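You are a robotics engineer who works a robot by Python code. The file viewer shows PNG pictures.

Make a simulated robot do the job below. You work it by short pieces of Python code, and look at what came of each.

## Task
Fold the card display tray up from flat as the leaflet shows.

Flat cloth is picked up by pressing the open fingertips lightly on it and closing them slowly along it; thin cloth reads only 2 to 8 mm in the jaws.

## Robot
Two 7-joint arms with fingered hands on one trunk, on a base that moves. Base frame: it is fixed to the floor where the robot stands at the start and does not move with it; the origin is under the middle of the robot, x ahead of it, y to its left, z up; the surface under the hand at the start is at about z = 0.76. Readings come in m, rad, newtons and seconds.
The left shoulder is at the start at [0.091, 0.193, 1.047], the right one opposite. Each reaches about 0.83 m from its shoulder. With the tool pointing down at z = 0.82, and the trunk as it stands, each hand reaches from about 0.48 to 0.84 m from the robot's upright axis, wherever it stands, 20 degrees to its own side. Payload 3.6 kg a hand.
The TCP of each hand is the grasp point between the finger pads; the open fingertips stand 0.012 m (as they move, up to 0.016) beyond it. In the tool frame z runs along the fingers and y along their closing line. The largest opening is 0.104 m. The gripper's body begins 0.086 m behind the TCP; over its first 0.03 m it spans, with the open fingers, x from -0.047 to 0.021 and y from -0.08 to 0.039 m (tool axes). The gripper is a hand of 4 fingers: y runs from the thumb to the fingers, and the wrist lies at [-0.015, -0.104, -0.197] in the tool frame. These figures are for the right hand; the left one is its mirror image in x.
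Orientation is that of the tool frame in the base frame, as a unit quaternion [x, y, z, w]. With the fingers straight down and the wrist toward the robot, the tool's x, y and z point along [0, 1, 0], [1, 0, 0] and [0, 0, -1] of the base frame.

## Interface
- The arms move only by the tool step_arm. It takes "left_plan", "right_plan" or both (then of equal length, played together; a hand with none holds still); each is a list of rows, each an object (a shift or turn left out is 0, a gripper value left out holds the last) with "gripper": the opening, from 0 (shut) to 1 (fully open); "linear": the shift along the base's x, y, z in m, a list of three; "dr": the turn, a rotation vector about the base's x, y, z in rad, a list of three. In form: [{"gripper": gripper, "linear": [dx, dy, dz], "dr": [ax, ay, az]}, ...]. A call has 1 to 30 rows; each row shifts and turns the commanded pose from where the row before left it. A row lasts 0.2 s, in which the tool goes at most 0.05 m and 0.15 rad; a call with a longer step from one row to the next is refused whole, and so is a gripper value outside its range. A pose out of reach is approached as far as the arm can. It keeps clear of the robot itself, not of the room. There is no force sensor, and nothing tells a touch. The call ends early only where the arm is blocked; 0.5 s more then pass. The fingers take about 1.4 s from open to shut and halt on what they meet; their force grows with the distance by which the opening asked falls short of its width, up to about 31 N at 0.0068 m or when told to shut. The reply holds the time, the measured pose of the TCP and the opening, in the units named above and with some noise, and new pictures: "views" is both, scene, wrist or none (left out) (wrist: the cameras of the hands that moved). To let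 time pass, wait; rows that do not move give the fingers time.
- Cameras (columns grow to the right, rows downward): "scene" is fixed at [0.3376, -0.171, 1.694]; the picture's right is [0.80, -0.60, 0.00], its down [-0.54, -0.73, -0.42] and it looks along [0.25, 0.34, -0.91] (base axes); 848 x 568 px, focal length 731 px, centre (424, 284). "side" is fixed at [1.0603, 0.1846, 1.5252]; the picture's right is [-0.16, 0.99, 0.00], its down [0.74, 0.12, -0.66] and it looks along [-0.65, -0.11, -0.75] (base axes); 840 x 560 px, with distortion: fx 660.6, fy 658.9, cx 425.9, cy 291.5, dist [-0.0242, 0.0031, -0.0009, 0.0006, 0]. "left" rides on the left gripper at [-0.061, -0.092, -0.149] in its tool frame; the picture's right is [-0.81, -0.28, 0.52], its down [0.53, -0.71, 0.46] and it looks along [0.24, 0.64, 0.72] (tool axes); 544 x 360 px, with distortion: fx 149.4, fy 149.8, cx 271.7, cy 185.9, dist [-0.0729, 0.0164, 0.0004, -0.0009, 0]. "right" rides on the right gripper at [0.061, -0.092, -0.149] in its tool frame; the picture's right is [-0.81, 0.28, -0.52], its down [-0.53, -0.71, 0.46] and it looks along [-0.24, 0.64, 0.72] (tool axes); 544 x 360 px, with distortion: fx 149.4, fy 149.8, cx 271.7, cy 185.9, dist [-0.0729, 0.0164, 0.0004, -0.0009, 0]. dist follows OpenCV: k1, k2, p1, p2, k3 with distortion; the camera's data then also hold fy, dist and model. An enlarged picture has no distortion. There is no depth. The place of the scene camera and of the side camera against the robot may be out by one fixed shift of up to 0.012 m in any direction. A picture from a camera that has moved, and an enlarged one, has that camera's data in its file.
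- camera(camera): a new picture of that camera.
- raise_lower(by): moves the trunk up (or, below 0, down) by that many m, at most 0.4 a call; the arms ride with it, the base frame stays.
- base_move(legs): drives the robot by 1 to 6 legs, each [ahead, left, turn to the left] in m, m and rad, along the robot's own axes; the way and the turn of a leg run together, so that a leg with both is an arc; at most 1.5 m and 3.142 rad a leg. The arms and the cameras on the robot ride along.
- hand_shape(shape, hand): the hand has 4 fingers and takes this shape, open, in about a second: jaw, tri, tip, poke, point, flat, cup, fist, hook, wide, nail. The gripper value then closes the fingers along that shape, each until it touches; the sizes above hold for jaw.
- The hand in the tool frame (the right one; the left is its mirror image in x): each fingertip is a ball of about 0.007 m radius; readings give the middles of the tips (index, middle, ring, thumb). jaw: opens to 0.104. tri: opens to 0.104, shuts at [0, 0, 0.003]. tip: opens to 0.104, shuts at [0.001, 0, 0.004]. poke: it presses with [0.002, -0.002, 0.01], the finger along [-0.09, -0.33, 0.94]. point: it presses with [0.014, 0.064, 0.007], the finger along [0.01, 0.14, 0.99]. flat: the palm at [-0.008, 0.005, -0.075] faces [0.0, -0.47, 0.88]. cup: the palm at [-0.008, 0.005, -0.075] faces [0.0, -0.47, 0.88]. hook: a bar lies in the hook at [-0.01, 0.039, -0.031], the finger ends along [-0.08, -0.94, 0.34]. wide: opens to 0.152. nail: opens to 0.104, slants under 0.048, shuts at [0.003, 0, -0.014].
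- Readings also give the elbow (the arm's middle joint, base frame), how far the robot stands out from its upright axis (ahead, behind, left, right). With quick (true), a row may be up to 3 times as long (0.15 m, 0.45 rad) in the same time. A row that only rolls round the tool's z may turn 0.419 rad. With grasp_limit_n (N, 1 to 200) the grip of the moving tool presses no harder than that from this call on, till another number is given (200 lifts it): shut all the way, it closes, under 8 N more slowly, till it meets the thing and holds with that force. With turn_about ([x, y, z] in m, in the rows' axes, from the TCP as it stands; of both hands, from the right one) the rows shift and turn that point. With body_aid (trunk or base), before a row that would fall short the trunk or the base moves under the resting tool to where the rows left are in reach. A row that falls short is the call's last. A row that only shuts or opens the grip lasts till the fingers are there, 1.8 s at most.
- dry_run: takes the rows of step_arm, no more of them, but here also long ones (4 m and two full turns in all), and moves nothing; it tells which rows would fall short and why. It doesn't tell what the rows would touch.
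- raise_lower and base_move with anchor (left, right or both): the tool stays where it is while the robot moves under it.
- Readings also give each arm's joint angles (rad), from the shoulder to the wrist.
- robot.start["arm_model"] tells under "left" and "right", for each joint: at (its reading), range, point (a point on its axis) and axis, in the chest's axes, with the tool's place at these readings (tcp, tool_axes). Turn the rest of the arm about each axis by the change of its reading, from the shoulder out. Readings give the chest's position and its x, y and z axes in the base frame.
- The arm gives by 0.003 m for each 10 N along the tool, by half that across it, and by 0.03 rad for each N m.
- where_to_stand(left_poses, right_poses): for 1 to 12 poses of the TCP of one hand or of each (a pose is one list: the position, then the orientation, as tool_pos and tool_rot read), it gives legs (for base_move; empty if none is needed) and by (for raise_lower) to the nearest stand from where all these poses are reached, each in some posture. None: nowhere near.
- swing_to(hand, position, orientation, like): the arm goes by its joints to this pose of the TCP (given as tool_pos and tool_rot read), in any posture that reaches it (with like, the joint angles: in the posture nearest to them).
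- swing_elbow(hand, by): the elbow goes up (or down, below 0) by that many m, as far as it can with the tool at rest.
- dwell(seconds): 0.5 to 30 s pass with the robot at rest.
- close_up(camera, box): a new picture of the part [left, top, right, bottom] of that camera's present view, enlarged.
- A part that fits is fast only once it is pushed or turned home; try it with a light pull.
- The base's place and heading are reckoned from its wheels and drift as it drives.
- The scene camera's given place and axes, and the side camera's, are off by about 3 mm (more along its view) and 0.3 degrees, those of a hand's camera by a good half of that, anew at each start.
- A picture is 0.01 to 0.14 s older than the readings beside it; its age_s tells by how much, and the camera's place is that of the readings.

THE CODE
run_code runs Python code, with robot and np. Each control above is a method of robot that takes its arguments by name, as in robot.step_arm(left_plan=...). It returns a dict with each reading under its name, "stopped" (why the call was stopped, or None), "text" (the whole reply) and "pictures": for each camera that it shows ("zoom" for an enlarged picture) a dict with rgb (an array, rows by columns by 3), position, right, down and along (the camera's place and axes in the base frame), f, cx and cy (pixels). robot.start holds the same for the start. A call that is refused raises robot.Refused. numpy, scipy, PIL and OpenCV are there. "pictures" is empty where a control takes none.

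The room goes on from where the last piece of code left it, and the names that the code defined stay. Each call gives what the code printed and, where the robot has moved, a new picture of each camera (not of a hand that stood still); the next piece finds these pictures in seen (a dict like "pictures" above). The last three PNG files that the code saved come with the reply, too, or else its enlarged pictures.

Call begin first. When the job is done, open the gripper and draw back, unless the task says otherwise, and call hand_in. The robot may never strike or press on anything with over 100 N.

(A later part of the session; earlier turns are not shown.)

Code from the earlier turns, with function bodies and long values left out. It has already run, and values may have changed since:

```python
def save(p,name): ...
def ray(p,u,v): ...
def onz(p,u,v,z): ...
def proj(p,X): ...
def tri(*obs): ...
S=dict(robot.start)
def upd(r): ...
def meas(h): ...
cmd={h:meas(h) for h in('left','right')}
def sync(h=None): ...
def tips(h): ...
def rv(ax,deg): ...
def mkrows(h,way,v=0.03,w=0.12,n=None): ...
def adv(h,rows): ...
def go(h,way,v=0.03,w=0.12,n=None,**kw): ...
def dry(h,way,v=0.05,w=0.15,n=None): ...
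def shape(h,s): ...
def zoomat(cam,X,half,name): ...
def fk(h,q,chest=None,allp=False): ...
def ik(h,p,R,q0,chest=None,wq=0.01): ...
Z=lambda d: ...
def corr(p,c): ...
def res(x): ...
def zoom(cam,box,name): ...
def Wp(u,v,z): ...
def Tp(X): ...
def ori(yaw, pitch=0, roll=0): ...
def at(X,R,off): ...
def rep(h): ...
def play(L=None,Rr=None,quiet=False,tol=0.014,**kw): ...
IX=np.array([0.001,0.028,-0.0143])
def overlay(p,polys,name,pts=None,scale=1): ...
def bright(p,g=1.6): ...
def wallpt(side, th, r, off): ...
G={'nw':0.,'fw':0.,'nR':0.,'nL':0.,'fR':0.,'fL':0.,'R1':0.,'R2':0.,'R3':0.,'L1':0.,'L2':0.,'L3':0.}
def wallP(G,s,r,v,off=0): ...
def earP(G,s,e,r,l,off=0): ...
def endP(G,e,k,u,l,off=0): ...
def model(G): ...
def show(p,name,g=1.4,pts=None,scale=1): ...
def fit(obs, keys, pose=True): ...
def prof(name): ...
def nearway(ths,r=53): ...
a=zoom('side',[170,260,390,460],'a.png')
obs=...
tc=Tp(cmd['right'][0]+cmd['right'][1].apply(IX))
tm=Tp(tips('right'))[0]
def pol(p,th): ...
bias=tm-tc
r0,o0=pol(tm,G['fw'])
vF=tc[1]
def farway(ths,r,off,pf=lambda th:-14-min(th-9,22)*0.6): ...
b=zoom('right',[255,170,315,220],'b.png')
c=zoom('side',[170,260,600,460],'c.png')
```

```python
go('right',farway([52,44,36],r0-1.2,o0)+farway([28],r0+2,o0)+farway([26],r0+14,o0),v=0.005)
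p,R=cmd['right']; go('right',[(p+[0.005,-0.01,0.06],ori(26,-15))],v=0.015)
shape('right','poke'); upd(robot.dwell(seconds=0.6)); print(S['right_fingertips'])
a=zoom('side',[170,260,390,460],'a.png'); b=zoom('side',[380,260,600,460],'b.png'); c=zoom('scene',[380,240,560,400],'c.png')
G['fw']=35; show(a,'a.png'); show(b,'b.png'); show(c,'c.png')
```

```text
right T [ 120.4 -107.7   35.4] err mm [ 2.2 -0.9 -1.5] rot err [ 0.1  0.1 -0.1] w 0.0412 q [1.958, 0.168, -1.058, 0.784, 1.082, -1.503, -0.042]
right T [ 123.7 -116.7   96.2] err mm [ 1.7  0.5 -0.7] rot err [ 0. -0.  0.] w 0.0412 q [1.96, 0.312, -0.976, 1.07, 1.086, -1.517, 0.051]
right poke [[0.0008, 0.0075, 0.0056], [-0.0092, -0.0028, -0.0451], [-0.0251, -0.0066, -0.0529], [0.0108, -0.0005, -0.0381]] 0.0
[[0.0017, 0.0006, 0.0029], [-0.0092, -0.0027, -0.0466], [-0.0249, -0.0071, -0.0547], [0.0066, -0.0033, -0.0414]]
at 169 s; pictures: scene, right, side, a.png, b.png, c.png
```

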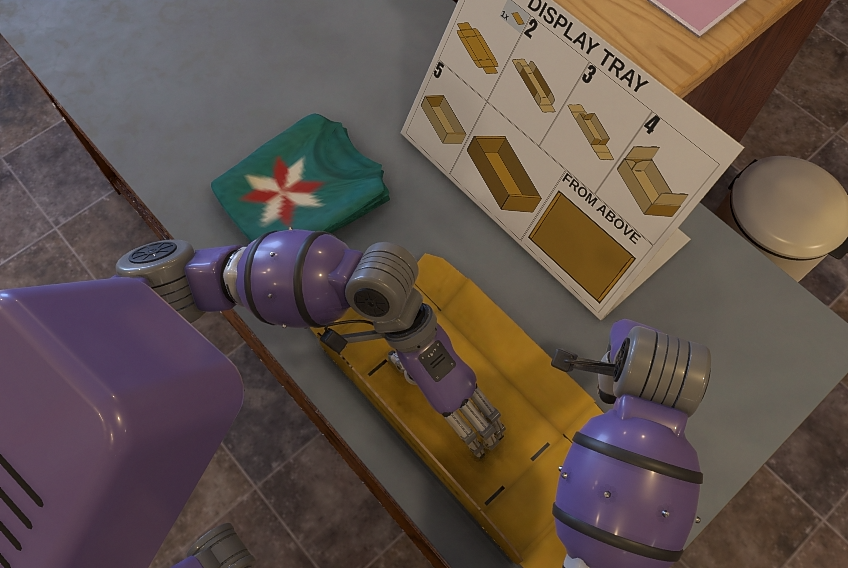

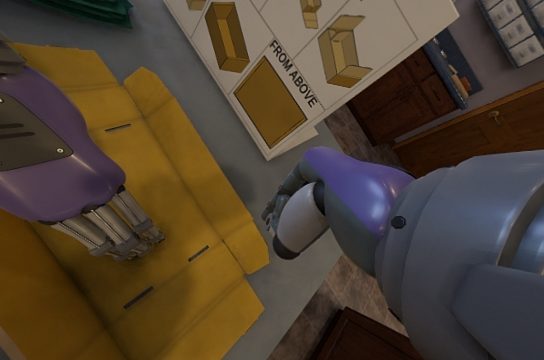

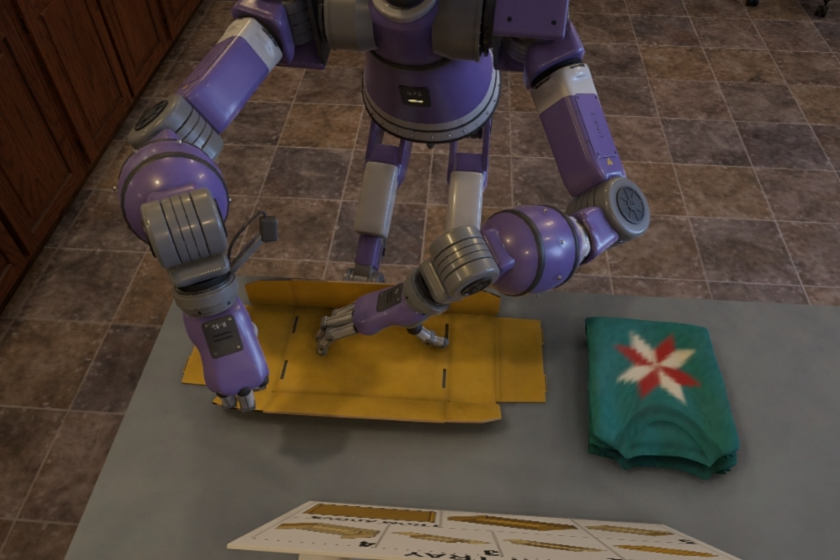

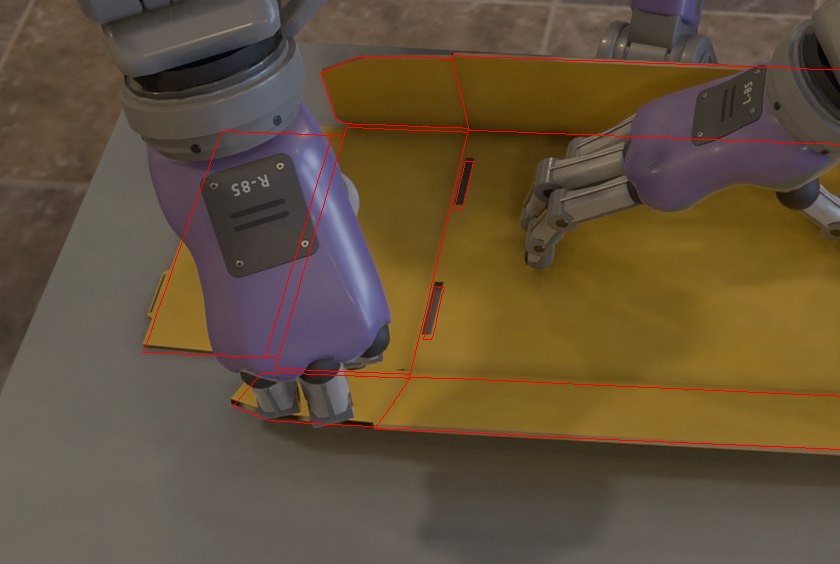

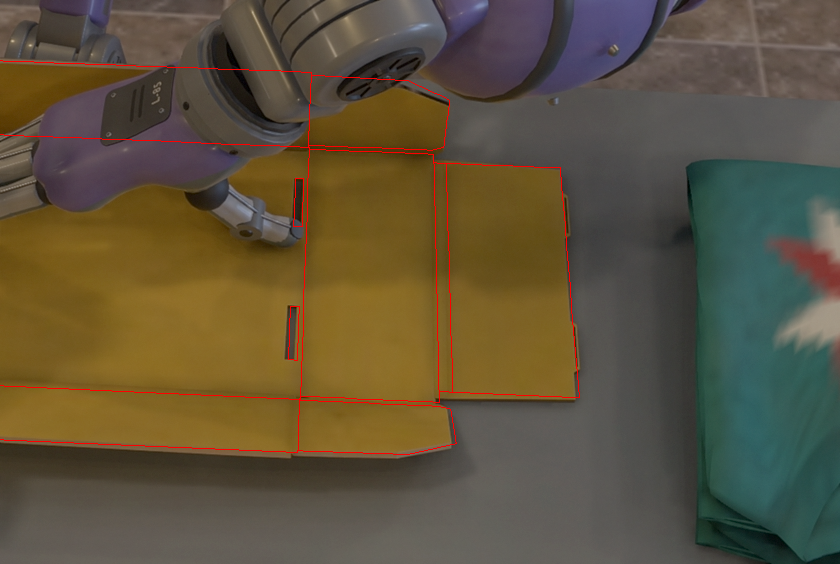

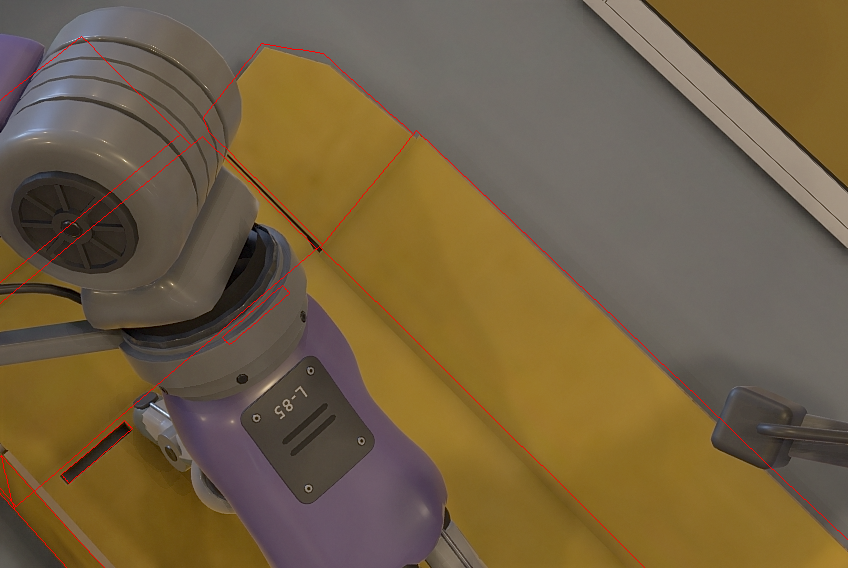

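```python
obs=[(a,(144,345),(70.5,-248.5,2)),(a,(474,158),(-56.2,-109.5,2)),(a,(423,334),(56.2,-113.8,2)),(b,(575,399),(70.5,248.5,2)),(b,(561,170),(-70.5,248.5,2)),(b,(285,359),(56.2,109.5,2)),(c,(62,477),(-56.2,113.8,2)),
(c,(420,134),lambda G:wallP(G,1,60.5,115.5)),(b,(292,452),lambda G:wallP(G,1,60.5,115.5)),(a,(374,422),lambda G:wallP(G,1,60.5,-115.5))]
fit(obs,['fw'])
PK=np.array([0.0017,0.0006,0.003]); vF=-88
def farway2(ths,r=52,off=8.5):
    way=[]
    for th in ths:
        u,z=wallpt(1,th,r,off); k=np.clip((th-35)/60,0,1); way.append(at(Wp(u-2.5,vF,z),ori(26,-16+12*k),PK))
    return way
pre=[at(Wp(146,vF,60),ori(26,-16),PK),at(Wp(146,vF,24),ori(26,-16),PK),at(Wp(132,vF,22),ori(26,-16),PK)]
print(dry('right',pre+farway2(range(35,131,10)),n=1))
go('left',[(cmd['left'][0]+[0,0,-0.002],None)],quiet=True)
go('right',pre,v=0.01)
go('right',farway2(range(35,96,5)),v=0.005); rep('left')
go('right',farway2([100,105,110,115,120,124],51),v=0.005); rep('left'); print(Tp(tips('right'))[0])
a=zoom('side',[170,260,390,460],'a.png'); b=zoom('side',[380,260,600,460],'b.png')
G['fw']=124; show(a,'a.png'); show(b,'b.png')
```

```text
c [0.5291 0.0145] yaw 5.57 {'fw': 35.1} res mm [0.7 0.3 0.7 0.5 0.4 0.3 1.1 0.3 0.5 1. ]
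every row is in reach
right fingertips at the last pose, as now bent (base frame): [[0.593, -0.068, 0.81], [0.598, -0.078, 0.86], [0.604, -0.094, 0.868], [0.59, -0.066, 0.854]]
right T [136.5 -92.4  24.8] err mm [ 3.5 -3.  -0.2] rot err [ 0.1  0.2 -0. ] w 0.0 q [1.895, 0.23, -1.054, 0.944, 1.058, -1.379, 0.044]
right T [ 84.2 -91.3  55.3] err mm [ 4.3 -1.6 -1.3] rot err [ 0.1 -0.1 -0. ] w 0.0 q [1.745, 0.508, -0.979, 1.573, 0.979, -1.358, 0.318]
left T [-15.1  21.   -6.2] err mm [-0.  -3.8  9.8] rot err [-1.  -0.8 -0.7] w 0.1518 q [1.443, 0.538, -0.824, 1.728, 1.33, -1.351, -0.6]
right T [ 57.5 -91.8  52.5] err mm [ 3.1 -2.1  1.4] rot err [ 0.1 -0.2 -0.3] w 0.0 q [1.702, 0.56, -0.974, 1.702, 0.963, -1.379, 0.38]
left T [-15.   20.9  -6.3] err mm [ 0.1 -3.9  9.7] rot err [-1.1 -0.8 -0.5] w 0.1518 q [1.443, 0.538, -0.824, 1.728, 1.33, -1.349, -0.599]
[ 54.5 -89.3  51. ]
at 177 s; pictures: scene, right, side, a.png, b.png
```

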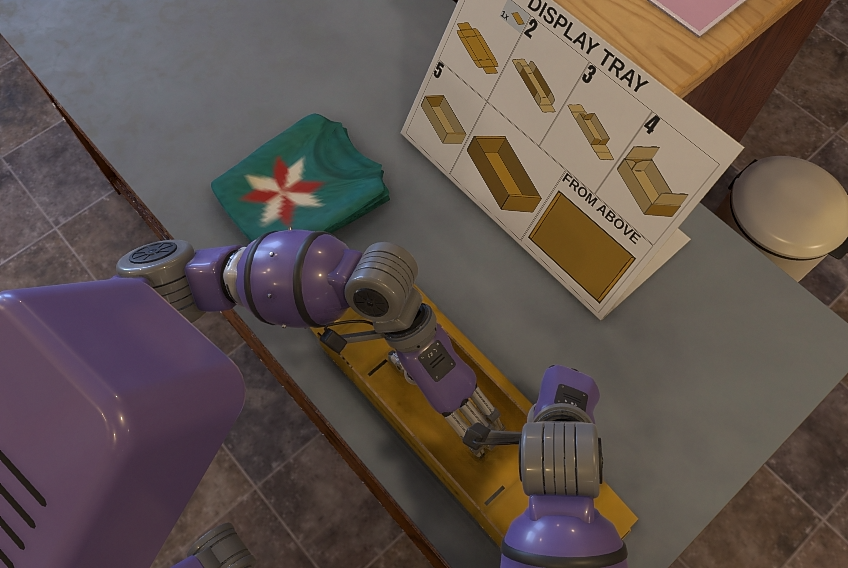

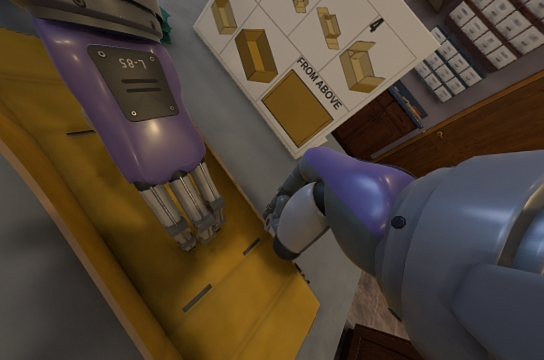

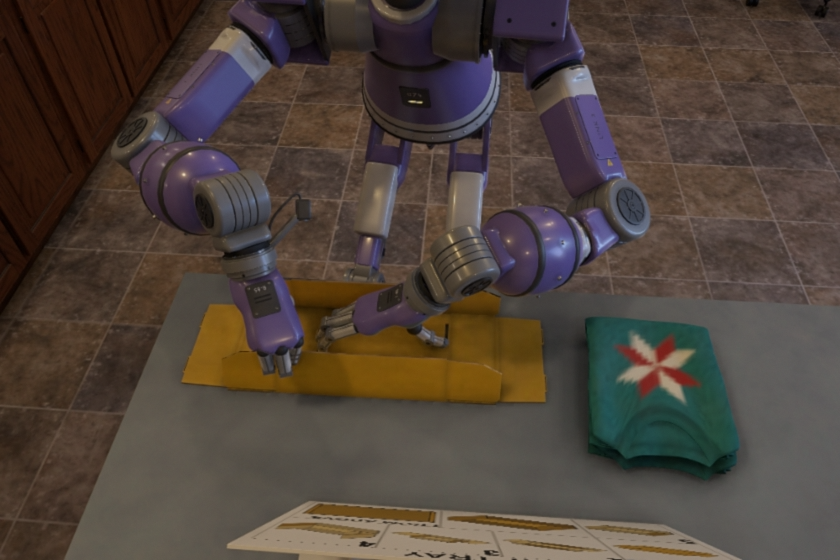

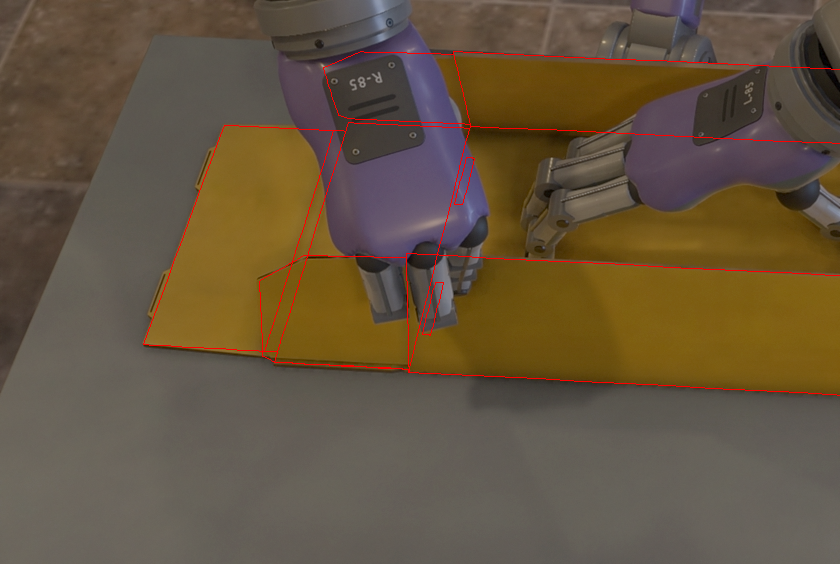

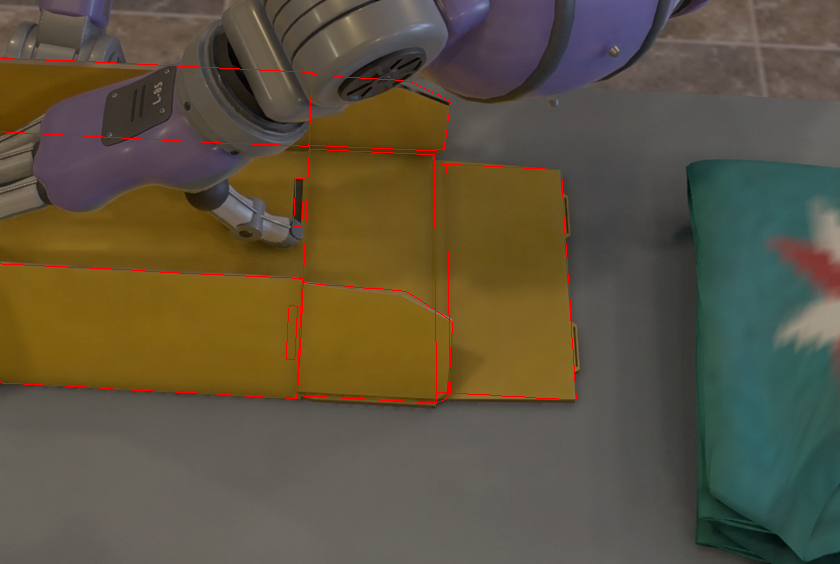

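```python
go('right',farway2([127,129.5],51),v=0.005); upd(robot.dwell(seconds=0.8))
go('right',farway2([120,105,90,78],52),v=0.008)
go('right',[at(Wp(105,-100,100),ori(26,-4),PK),at(Wp(20,-260,170),ori(70,0),PK)],v=0.025)
a=zoom('side',[170,260,390,460],'a.png'); b=zoom('side',[380,260,600,460],'b.png'); c=zoom('scene',[440,370,680,568],'c.png')
G['fw']=89; show(a,'a.png'); show(b,'b.png'); show(c,'c.png')
```

```text
right T [ 52.  -91.1  50.4] err mm [ 2.  -1.4  1.6] rot err [ 0.1 -0.3 -0.1] w 0.0 q [1.691, 0.567, -0.974, 1.719, 0.958, -1.377, 0.389]
right T [ 98.  -91.7  52.7] err mm [ 2.8 -2.  -0.4] rot err [ 0.3  0.2 -0. ] w 0.0 q [1.792, 0.445, -1.002, 1.428, 1.016, -1.379, 0.253]
right T [  23.5 -262.3  173.5] err mm [ 2.1 -1.2  0.5] rot err [0.  0.1 0.1] w 0.0 q [1.878, 0.799, -0.716, 1.326, 1.695, -1.696, -0.822]
at 184 s; pictures: scene, right, side, a.png, b.png, c.png
```

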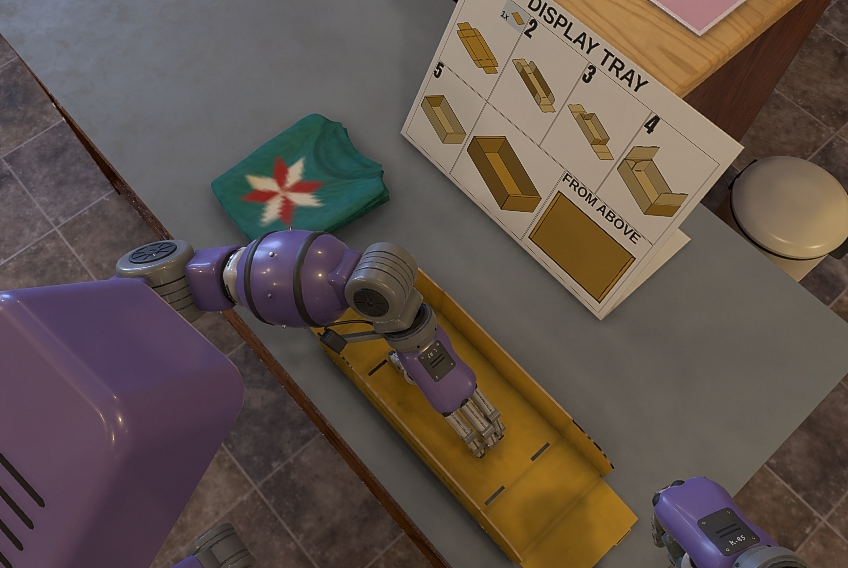

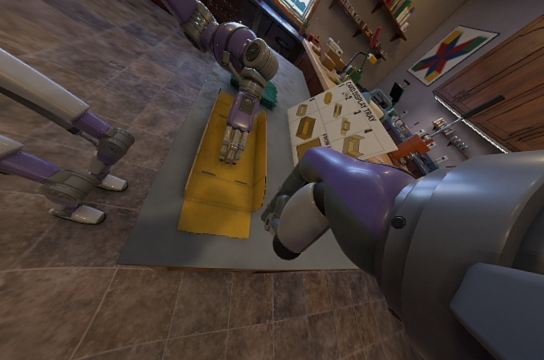

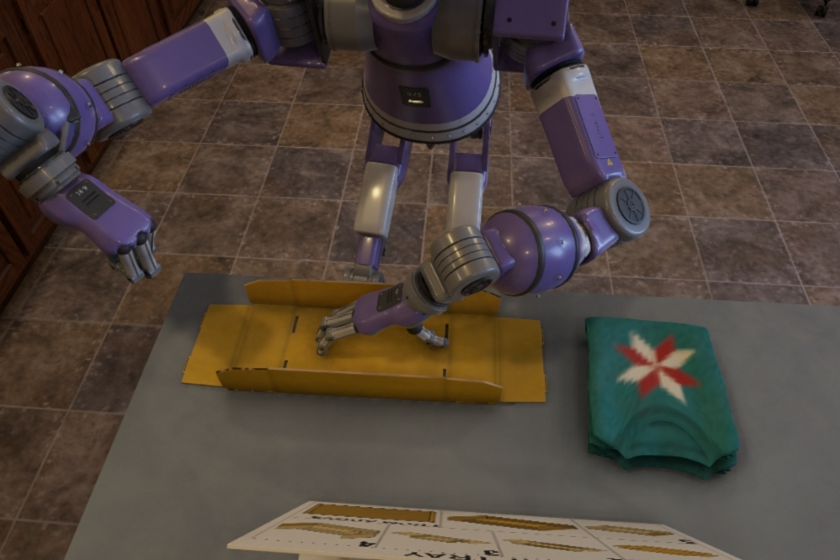

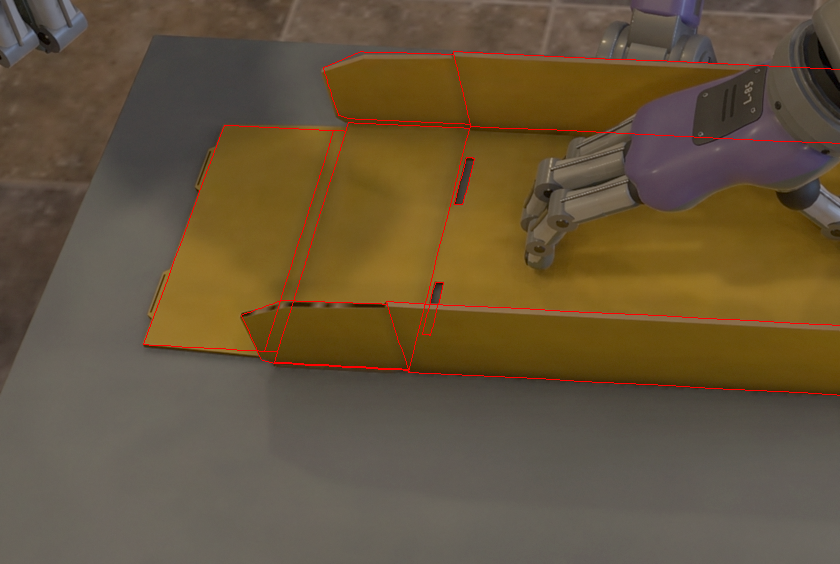

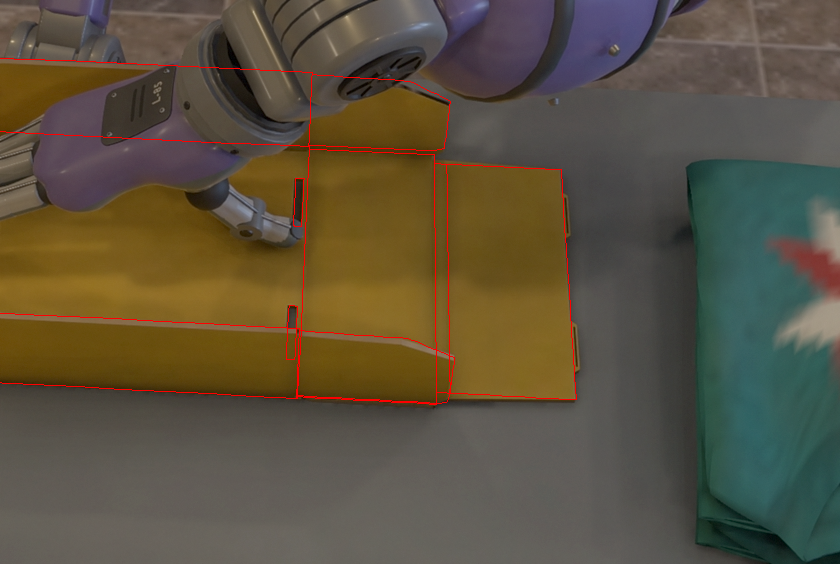

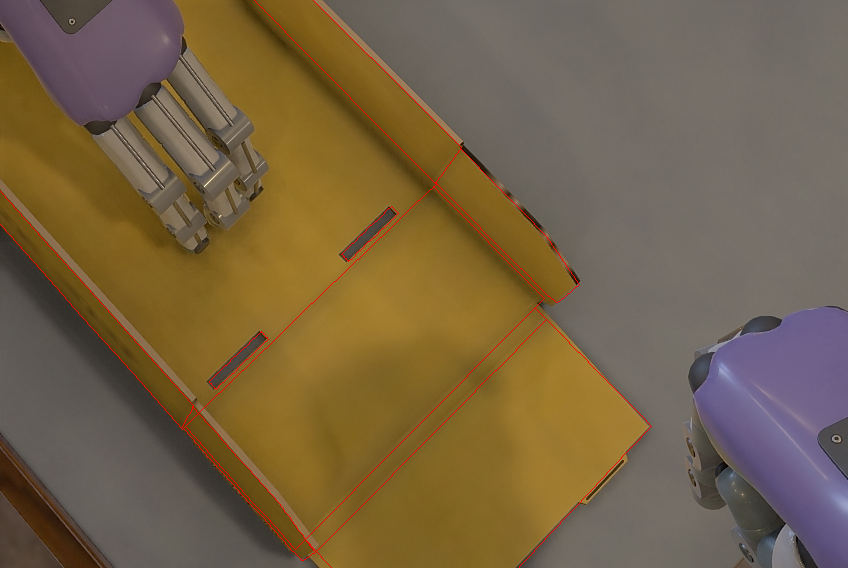

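```python
G['nw']=93
go('left',[(Wp(-15,24,25),ori(-90))],v=0.008); HL=ori(-90)
go('left',[(Wp(-10,38,25),HL,0.8)]); go('left',[(None,None,0.8)],quiet=True)
go('left',[(Wp(-10,38,2.5),HL)],v=0.005); print(Tp(tips('left')))
def earpt(s,e,a,l,off):
    t=np.radians(a); return s*(78-l*np.sin(t)+off*np.cos(t)), e*(115.5+l*np.cos(t)+off*np.sin(t))
def earway(h,s,e,angs,R,l=55,off=9,z=43,b=(2,-1.5)):
    pk=PK*[1 if h=='right' else -1,1,1]; way=[]
    for a in angs:
        u,v=earpt(s,e,a,l,off); way.append(at(Wp(u-b[0],v-b[1],z),R(a) if callable(R) else R,pk))
    return way
RE=ori(80,15)
pre=earway('right',-1,-1,[0],RE,off=18,z=100)+earway('right',-1,-1,[0],RE,off=18)
print(dry('right',pre+earway('right',-1,-1,range(0,130,15),RE),n=1))
go('right',pre[:1],v=0.025); go('right',pre[1:],v=0.012)
go('right',earway('right',-1,-1,range(0,91,6),RE),v=0.006)
a=zoom('side',[170,240,390,440],'a.png'); c=zoom('scene',[440,370,680,568],'c.png'); G['nR']=90; show(a,'a.png'); show(c,'c.png')
```

```text
left T [-15.8  22.9  27.5] err mm [-0.8 -1.1  2.5] rot err [-0.   0.1  0. ] w 0.1519 q [1.513, 0.525, -0.81, 1.738, 1.37, -1.433, -0.555]
left T [-10.6  34.5  27.6] err mm [-0.6 -3.5  2.6] rot err [-0.   0.1  0. ] w 0.1342 q [1.51, 0.552, -0.792, 1.728, 1.393, -1.44, -0.588]
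left T [-10.4  37.2   6.5] err mm [-0.4 -0.8  4. ] rot err [-0.6 -0.1  0.2] w 0.1218 q [1.466, 0.555, -0.798, 1.712, 1.375, -1.396, -0.63]
[[-16.1 -31.5   8.9]
 [  0.8 -30.8   8.9]
 [ 17.3 -31.2  11.9]
 [-10.5 105.2   9.8]]
every row is in reach
right fingertips at the last pose, as now bent (base frame): [[0.513, -0.085, 0.804], [0.523, -0.1, 0.851], [0.538, -0.107, 0.858], [0.508, -0.098, 0.846]]
right T [ -93.1 -171.1  102.7] err mm [ 3.4 -0.5 -0. ] rot err [-0.4 -0.1 -0.3] w 0.0 q [1.33, 1.051, -0.532, 1.946, 1.943, -1.306, -0.826]
right T [ -92.6 -172.2   44.7] err mm [ 3.9 -1.6 -1. ] rot err [-0.4 -0.1 -0.2] w 0.0 q [1.203, 1.033, -0.555, 1.915, 1.887, -1.232, -0.939]
right T [ -20.8 -127.2   45.3] err mm [ 2.7 -2.6 -0.4] rot err [-0.4 -0.1 -0.2] w 0.0 q [1.419, 0.773, -0.684, 1.674, 1.754, -1.295, -0.901]
at 196 s; pictures: scene, right, left, side, a.png, c.png
```

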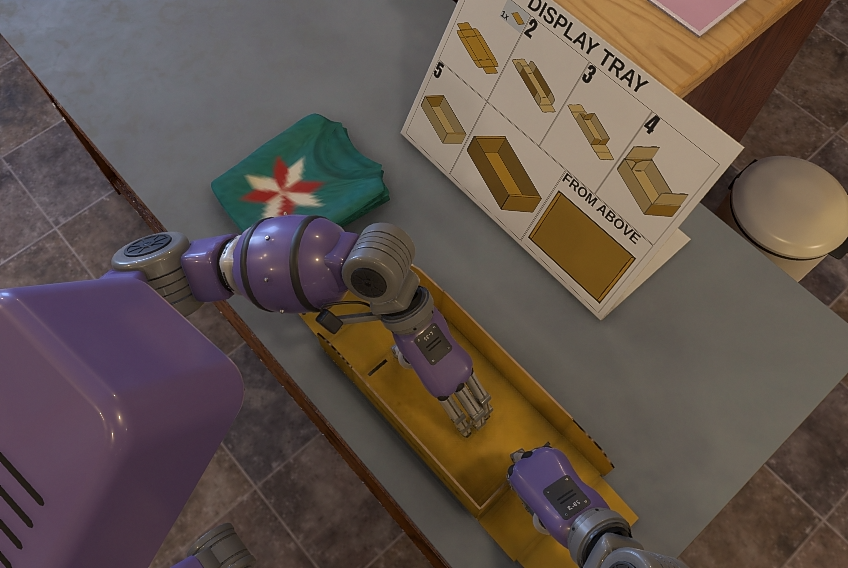

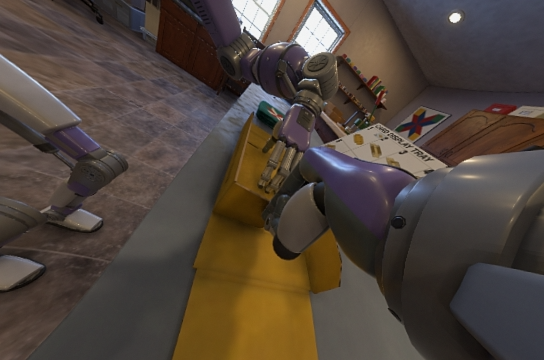

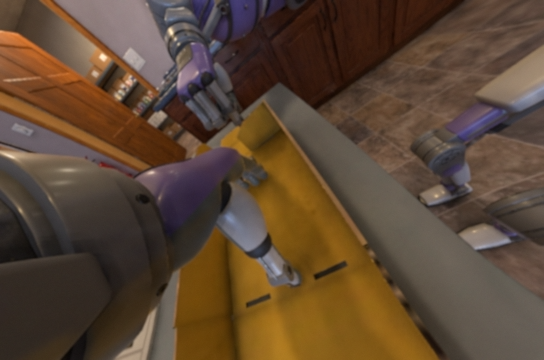

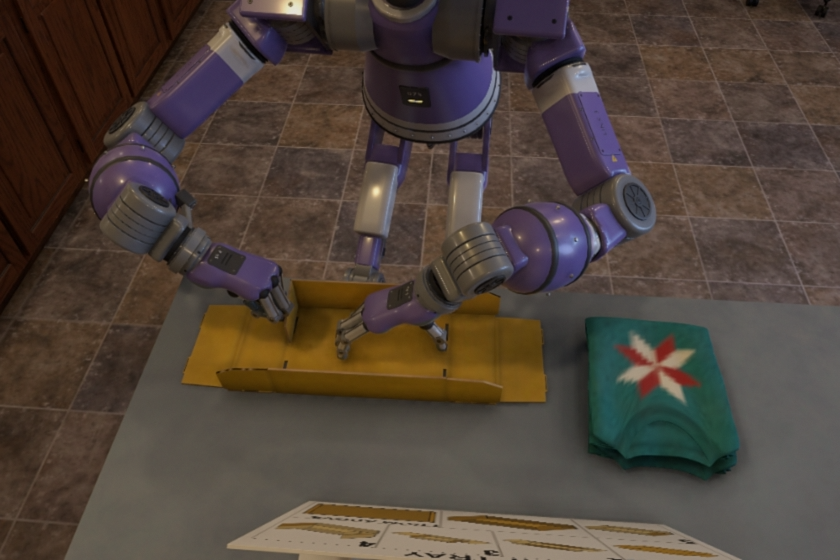

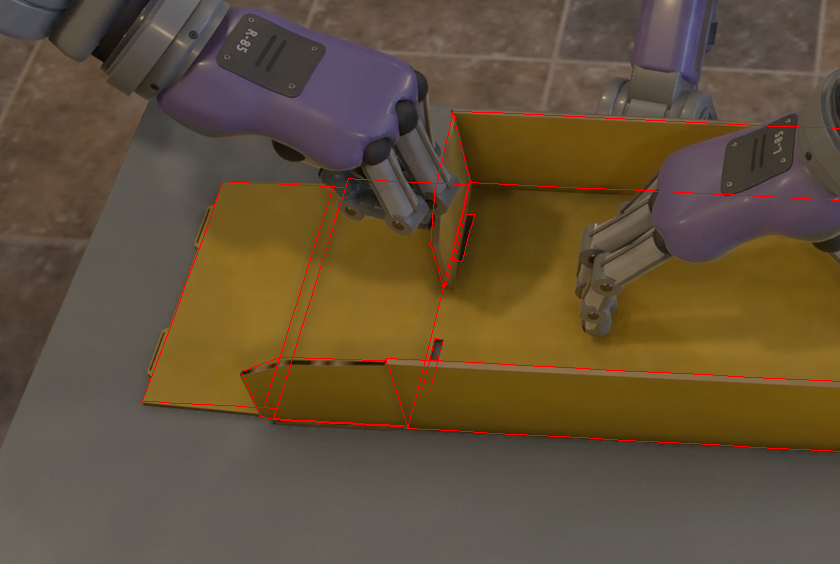

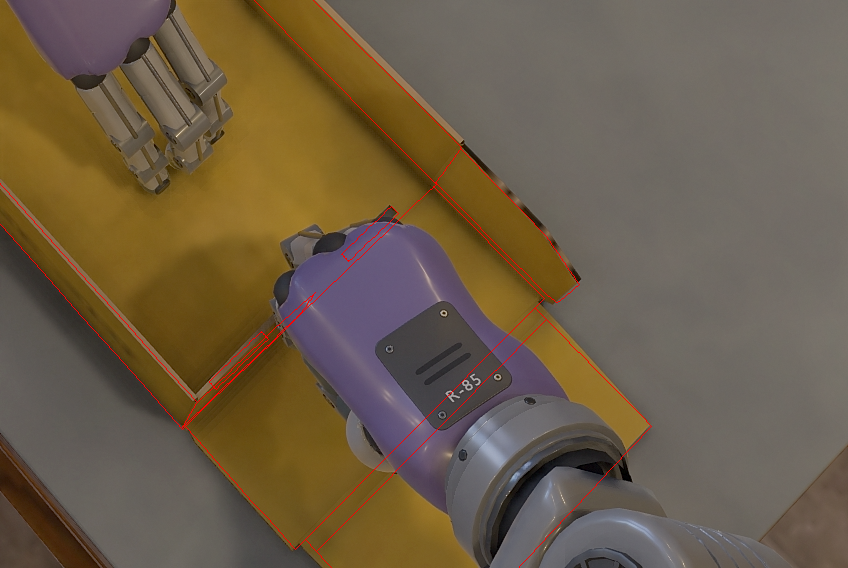

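```python
go('right',earway('right',-1,-1,[96,102,108,114,119,123],RE),v=0.006); upd(robot.dwell(seconds=0.5))
a=zoom('side',[200,240,380,420],'a.png'); G['nR']=123; show(a,'a.png')
go('right',earway('right',-1,-1,[110,95,80,68],RE),v=0.008)
go('right',earway('right',-1,-1,[68],RE,z=105)+earway('right',1,-1,[0],ori(95,15),off=18,z=105),v=0.02)
b=zoom('side',[200,240,380,420],'b.png'); c=zoom('scene',[440,400,620,540],'c.png'); G['nR']=84; show(b,'b.png'); show(c,'c.png')
```

```text
right T [-23.4 -96.3  46.1] err mm [ 4.1 -3.1  0.4] rot err [-0.5 -0.1 -0.2] w 0.0 q [1.426, 0.726, -0.714, 1.723, 1.695, -1.262, -0.817]
right T [ -27.9 -146.2   44.6] err mm [ 3.  -1.6 -1.1] rot err [-0.4 -0.1 -0.2] w 0.0 q [1.396, 0.822, -0.665, 1.682, 1.792, -1.302, -0.935]
right T [  95.9 -172.7  108.3] err mm [ 0.1 -2.5  0.6] rot err [-0.1 -0.1  0.1] w 0.0 q [2.084, 0.248, -0.787, 0.229, 1.71, -1.815, -1.695]
at 203 s; pictures: scene, right, side, a.png, b.png, c.png
```

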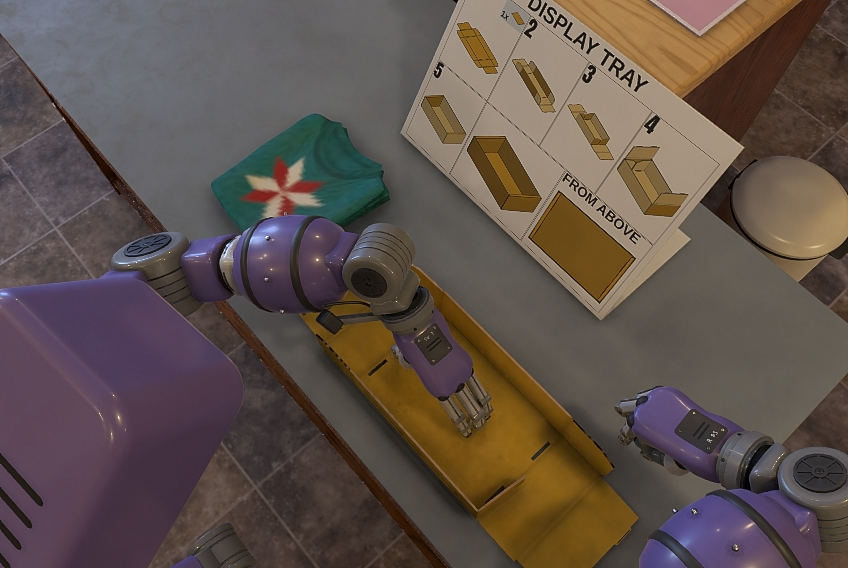

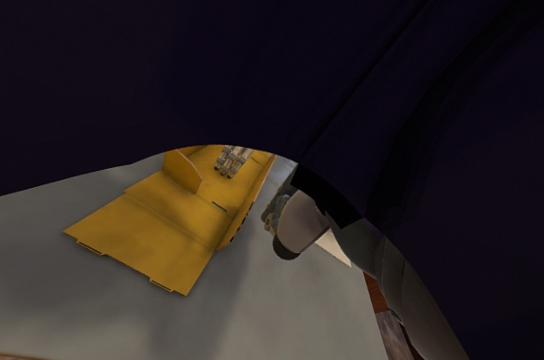

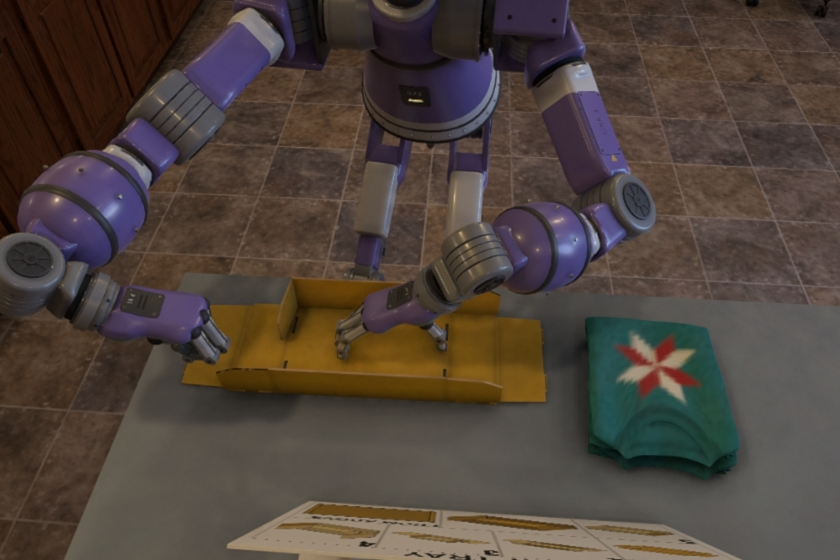

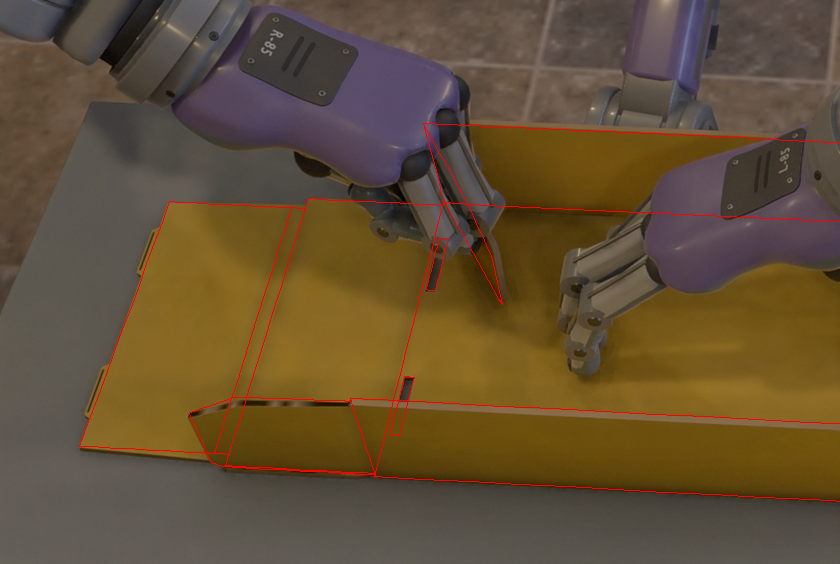

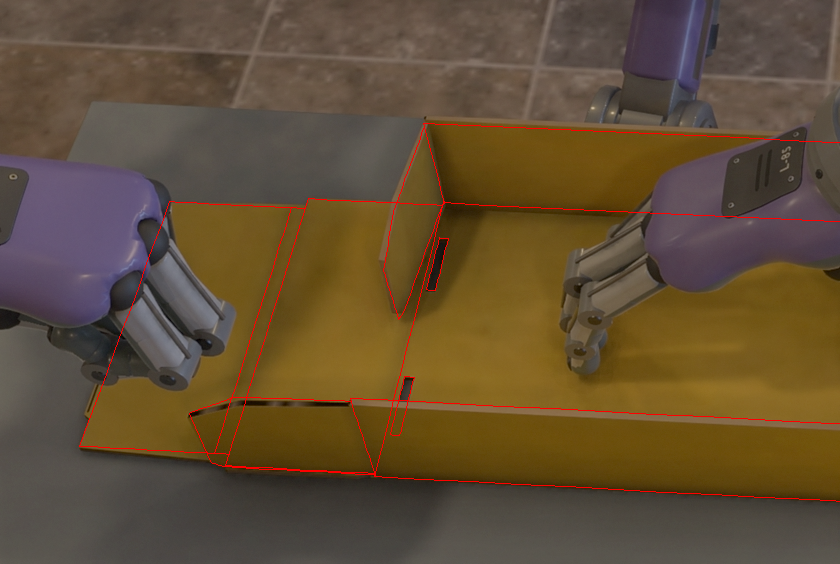

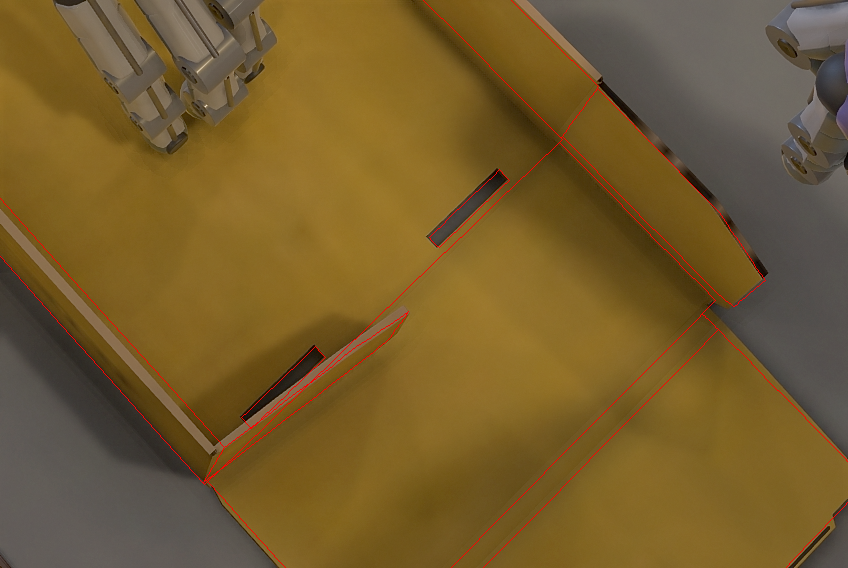

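```python
G['nR']=85; G['nw']=91
RE2=lambda a: ori(62+18*min(a/90,1),8+7*min(a/90,1))
pre=earway('right',1,-1,[0],RE2,off=18,z=100)+earway('right',1,-1,[0],RE2,off=18,z=45)
print(dry('right',pre+earway('right',1,-1,range(0,130,15),RE2),n=1))
go('right',pre[:1],v=0.025); go('right',pre[1:],v=0.012)
go('right',earway('right',1,-1,list(range(0,121,6))+[123],RE2,z=44,b=(3,-2)),v=0.006); upd(robot.dwell(seconds=0.5))
a=zoom('side',[200,240,380,420],'a.png'); G['fR']=123; show(a,'a.png')
go('right',earway('right',1,-1,[110,95,80,68],RE2),v=0.008)
go('right',earway('right',1,-1,[68],RE2,z=105)+[(Wp(0,-230,140),ori(80,0))],v=0.02)
b=zoom('side',[200,240,380,420],'b.png'); c=zoom('scene',[440,400,620,540],'c.png'); G['fR']=85; show(b,'b.png'); show(c,'c.png')
```

```text
every row is in reach
right fingertips at the last pose, as now bent (base frame): [[0.564, -0.08, 0.804], [0.574, -0.096, 0.852], [0.59, -0.103, 0.858], [0.559, -0.093, 0.846]]
right T [  98.3 -172.6  102.6] err mm [ 3.3 -1.9 -0.3] rot err [-0.   0.2 -0.1] w 0.0 q [1.801, 0.625, -0.827, 1.232, 1.616, -1.333, -0.747]
right T [  99.9 -172.8   46.7] err mm [ 4.9 -2.1 -1.2] rot err [-0.   0.2  0.1] w 0.0 q [1.702, 0.611, -0.826, 1.201, 1.593, -1.26, -0.831]
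right T [ 28.  -94.7  46.9] err mm [ 2.6 -2.   0.2] rot err [-0.2  0.1  0.1] w 0.0 q [1.56, 0.614, -0.773, 1.461, 1.723, -1.302, -0.934]
right T [  32.8 -146.6   46.2] err mm [ 3.  -2.   0.4] rot err [-0.3  0.2  0.1] w 0.0 q [1.559, 0.703, -0.757, 1.436, 1.744, -1.307, -0.953]
right T [   1.9 -233.9  141.6] err mm [ 1.9 -3.9  1.6] rot err [-0.1  0.2  0.1] w 0.0 q [1.817, 0.815, -0.771, 1.433, 1.768, -1.669, -0.904]
at 216 s; pictures: scene, right, side, a.png, b.png, c.png
```

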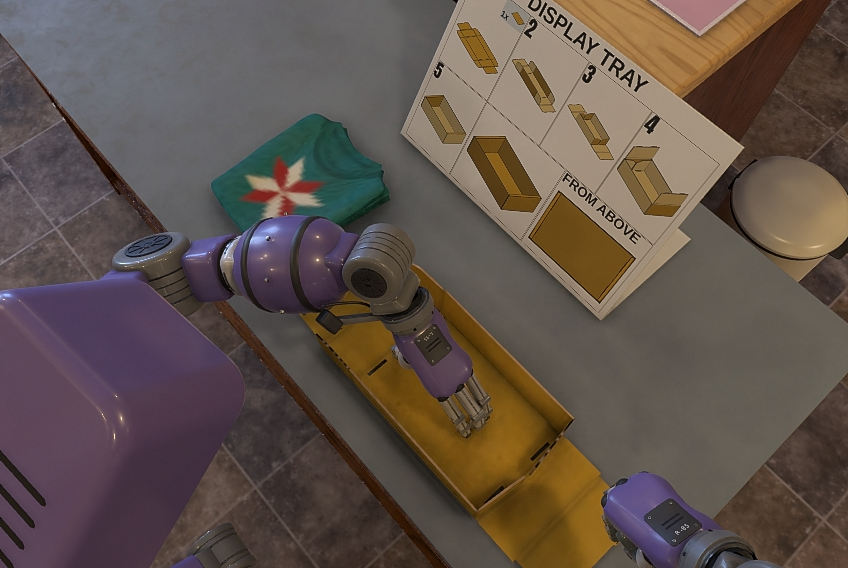

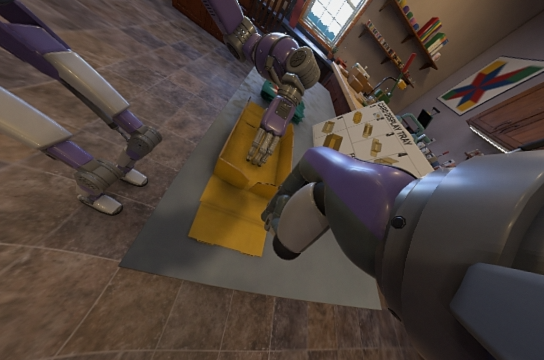

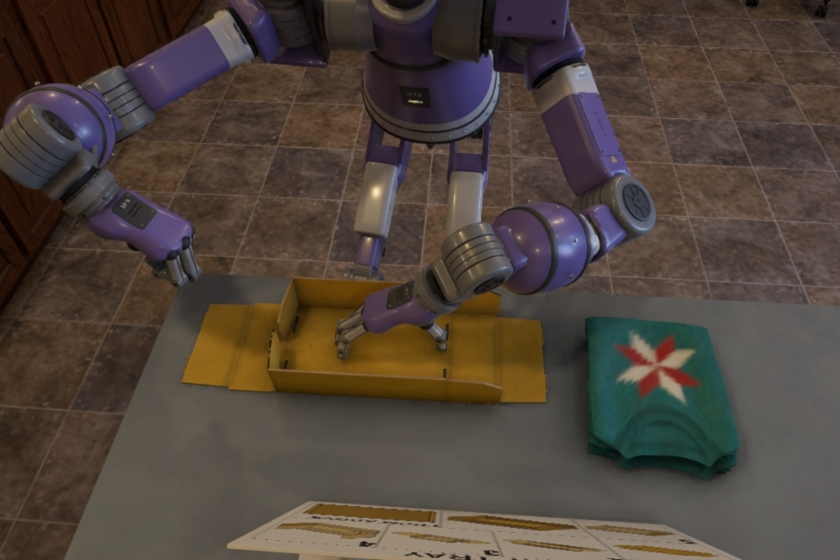

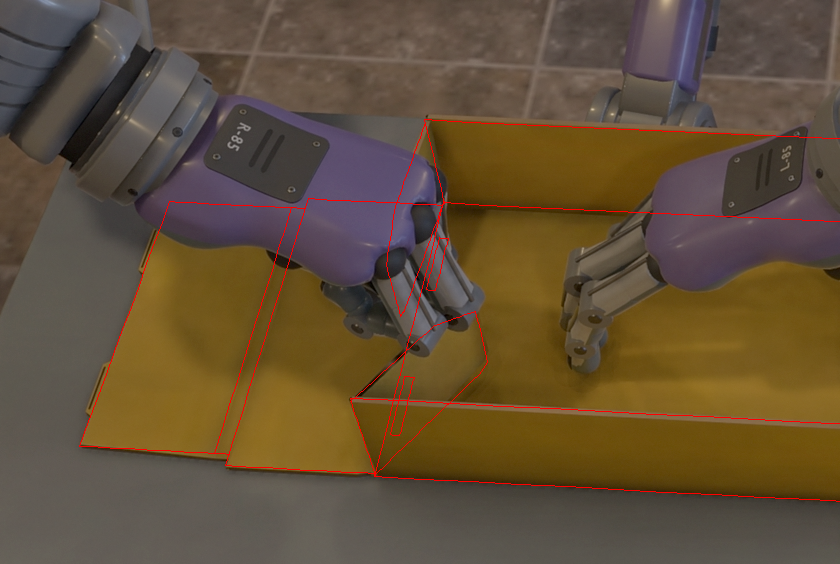

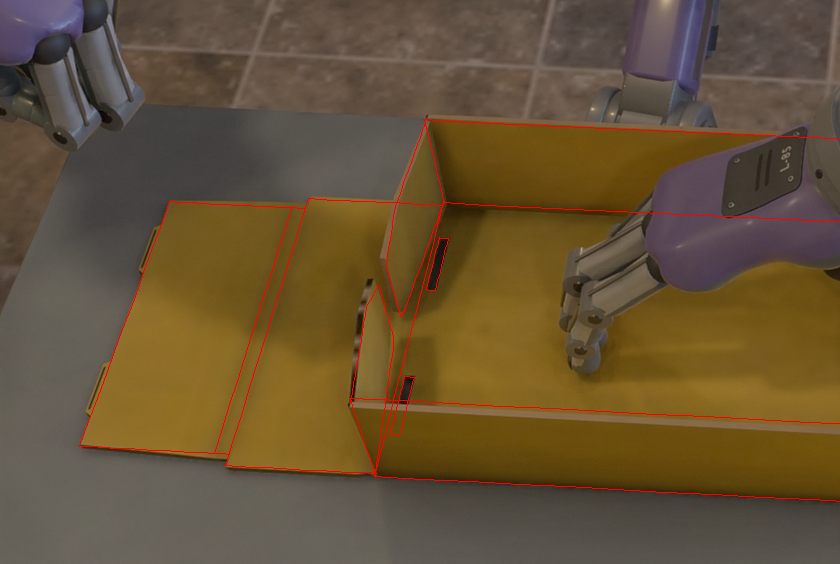

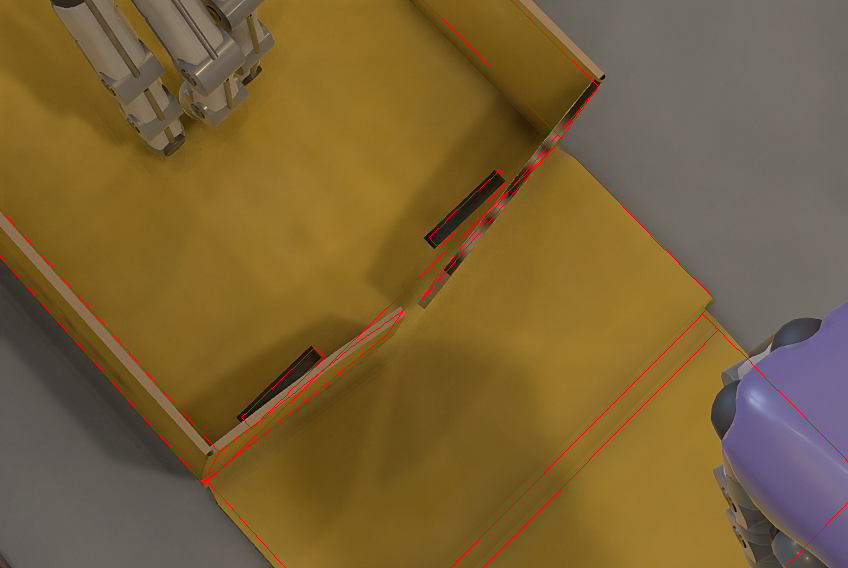

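```python
go('left',[(Wp(-10,38,25),HL)],v=0.008); go('left',[(Wp(-10,38,110),HL),(Wp(-30,200,150),ori(-80,0))],v=0.025)
shape('left','poke'); shape('right','wide'); HR=ori(85)
go('right',[(Wp(-10,-30,120),HR,0.8)],v=0.025); go('right',[(None,None,0.8)],quiet=True)
print(S['right_fingertips'],S['left_fingertips'])
go('right',[(Wp(-12,-28,25),HR)],v=0.015); go('right',[(Wp(-12,-28,2),HR)],v=0.005); print(Tp(tips('right')))
a=zoom('side',[380,240,580,430],'a.png'); c=zoom('scene',[280,240,500,420],'c.png'); show(a,'a.png'); show(c,'c.png')
```

```text
left T [-10.9  37.2  26. ] err mm [-0.9 -0.8  1. ] rot err [-0.   0.1 -0.1] w 0.1215 q [1.504, 0.553, -0.789, 1.728, 1.391, -1.44, -0.592]
left T [-30.7 200.5 151.3] err mm [-0.7  0.5  1.3] rot err [ 0.   0.  -0.1] w 0.1216 q [1.532, 0.962, -0.469, 1.892, 1.719, -1.623, -0.515]
left poke [[-0.0018, 0.0071, 0.0047], [0.0089, -0.0032, -0.0451], [0.0247, -0.0078, -0.0509], [-0.0095, 0.0008, -0.0388]] 0.0002
right wide [[0.0044, 0.0795, -0.0115], [-0.0114, 0.0807, -0.0115], [-0.0277, 0.0802, -0.0134], [-0.0017, -0.0809, -0.0119]] 0.1461
right T [ -7.4 -32.4 121.7] err mm [ 2.6 -2.4  1.7] rot err [-0.3  0.1 -0.1] w 0.1211 q [1.817, 0.482, -0.915, 1.614, 1.592, -1.503, -0.564]
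[[0.006, 0.0677, -0.0025], [-0.0116, 0.0671, -0.0011], [-0.0269, 0.0678, -0.0056], [0.0, -0.0685, -0.0026]] [[-0.0017, -0.0009, 0.0018], [0.009, -0.004, -0.0473], [0.0255, -0.0076, -0.0549], [-0.006, -0.0029, -0.0408]]
right T [ -7.8 -29.8  24. ] err mm [ 4.2 -1.8 -1. ] rot err [-0.2  0.1 -0.1] w 0.1211 q [1.651, 0.499, -0.984, 1.604, 1.492, -1.356, -0.67]
right T [ -8.2 -30.6   7.1] err mm [ 3.8 -2.6  5.1] rot err [ 0.8 -0.3  0. ] w 0.1217 q [1.609, 0.504, -0.984, 1.595, 1.478, -1.314, -0.709]
[[ -8.3  37.4  10.5]
 [  7.2  36.5  11. ]
 [ 24.5  34.6  13.8]
 [-14.  -99.5  10.2]]
at 228 s; pictures: scene, right, left, side, a.png, c.png
```

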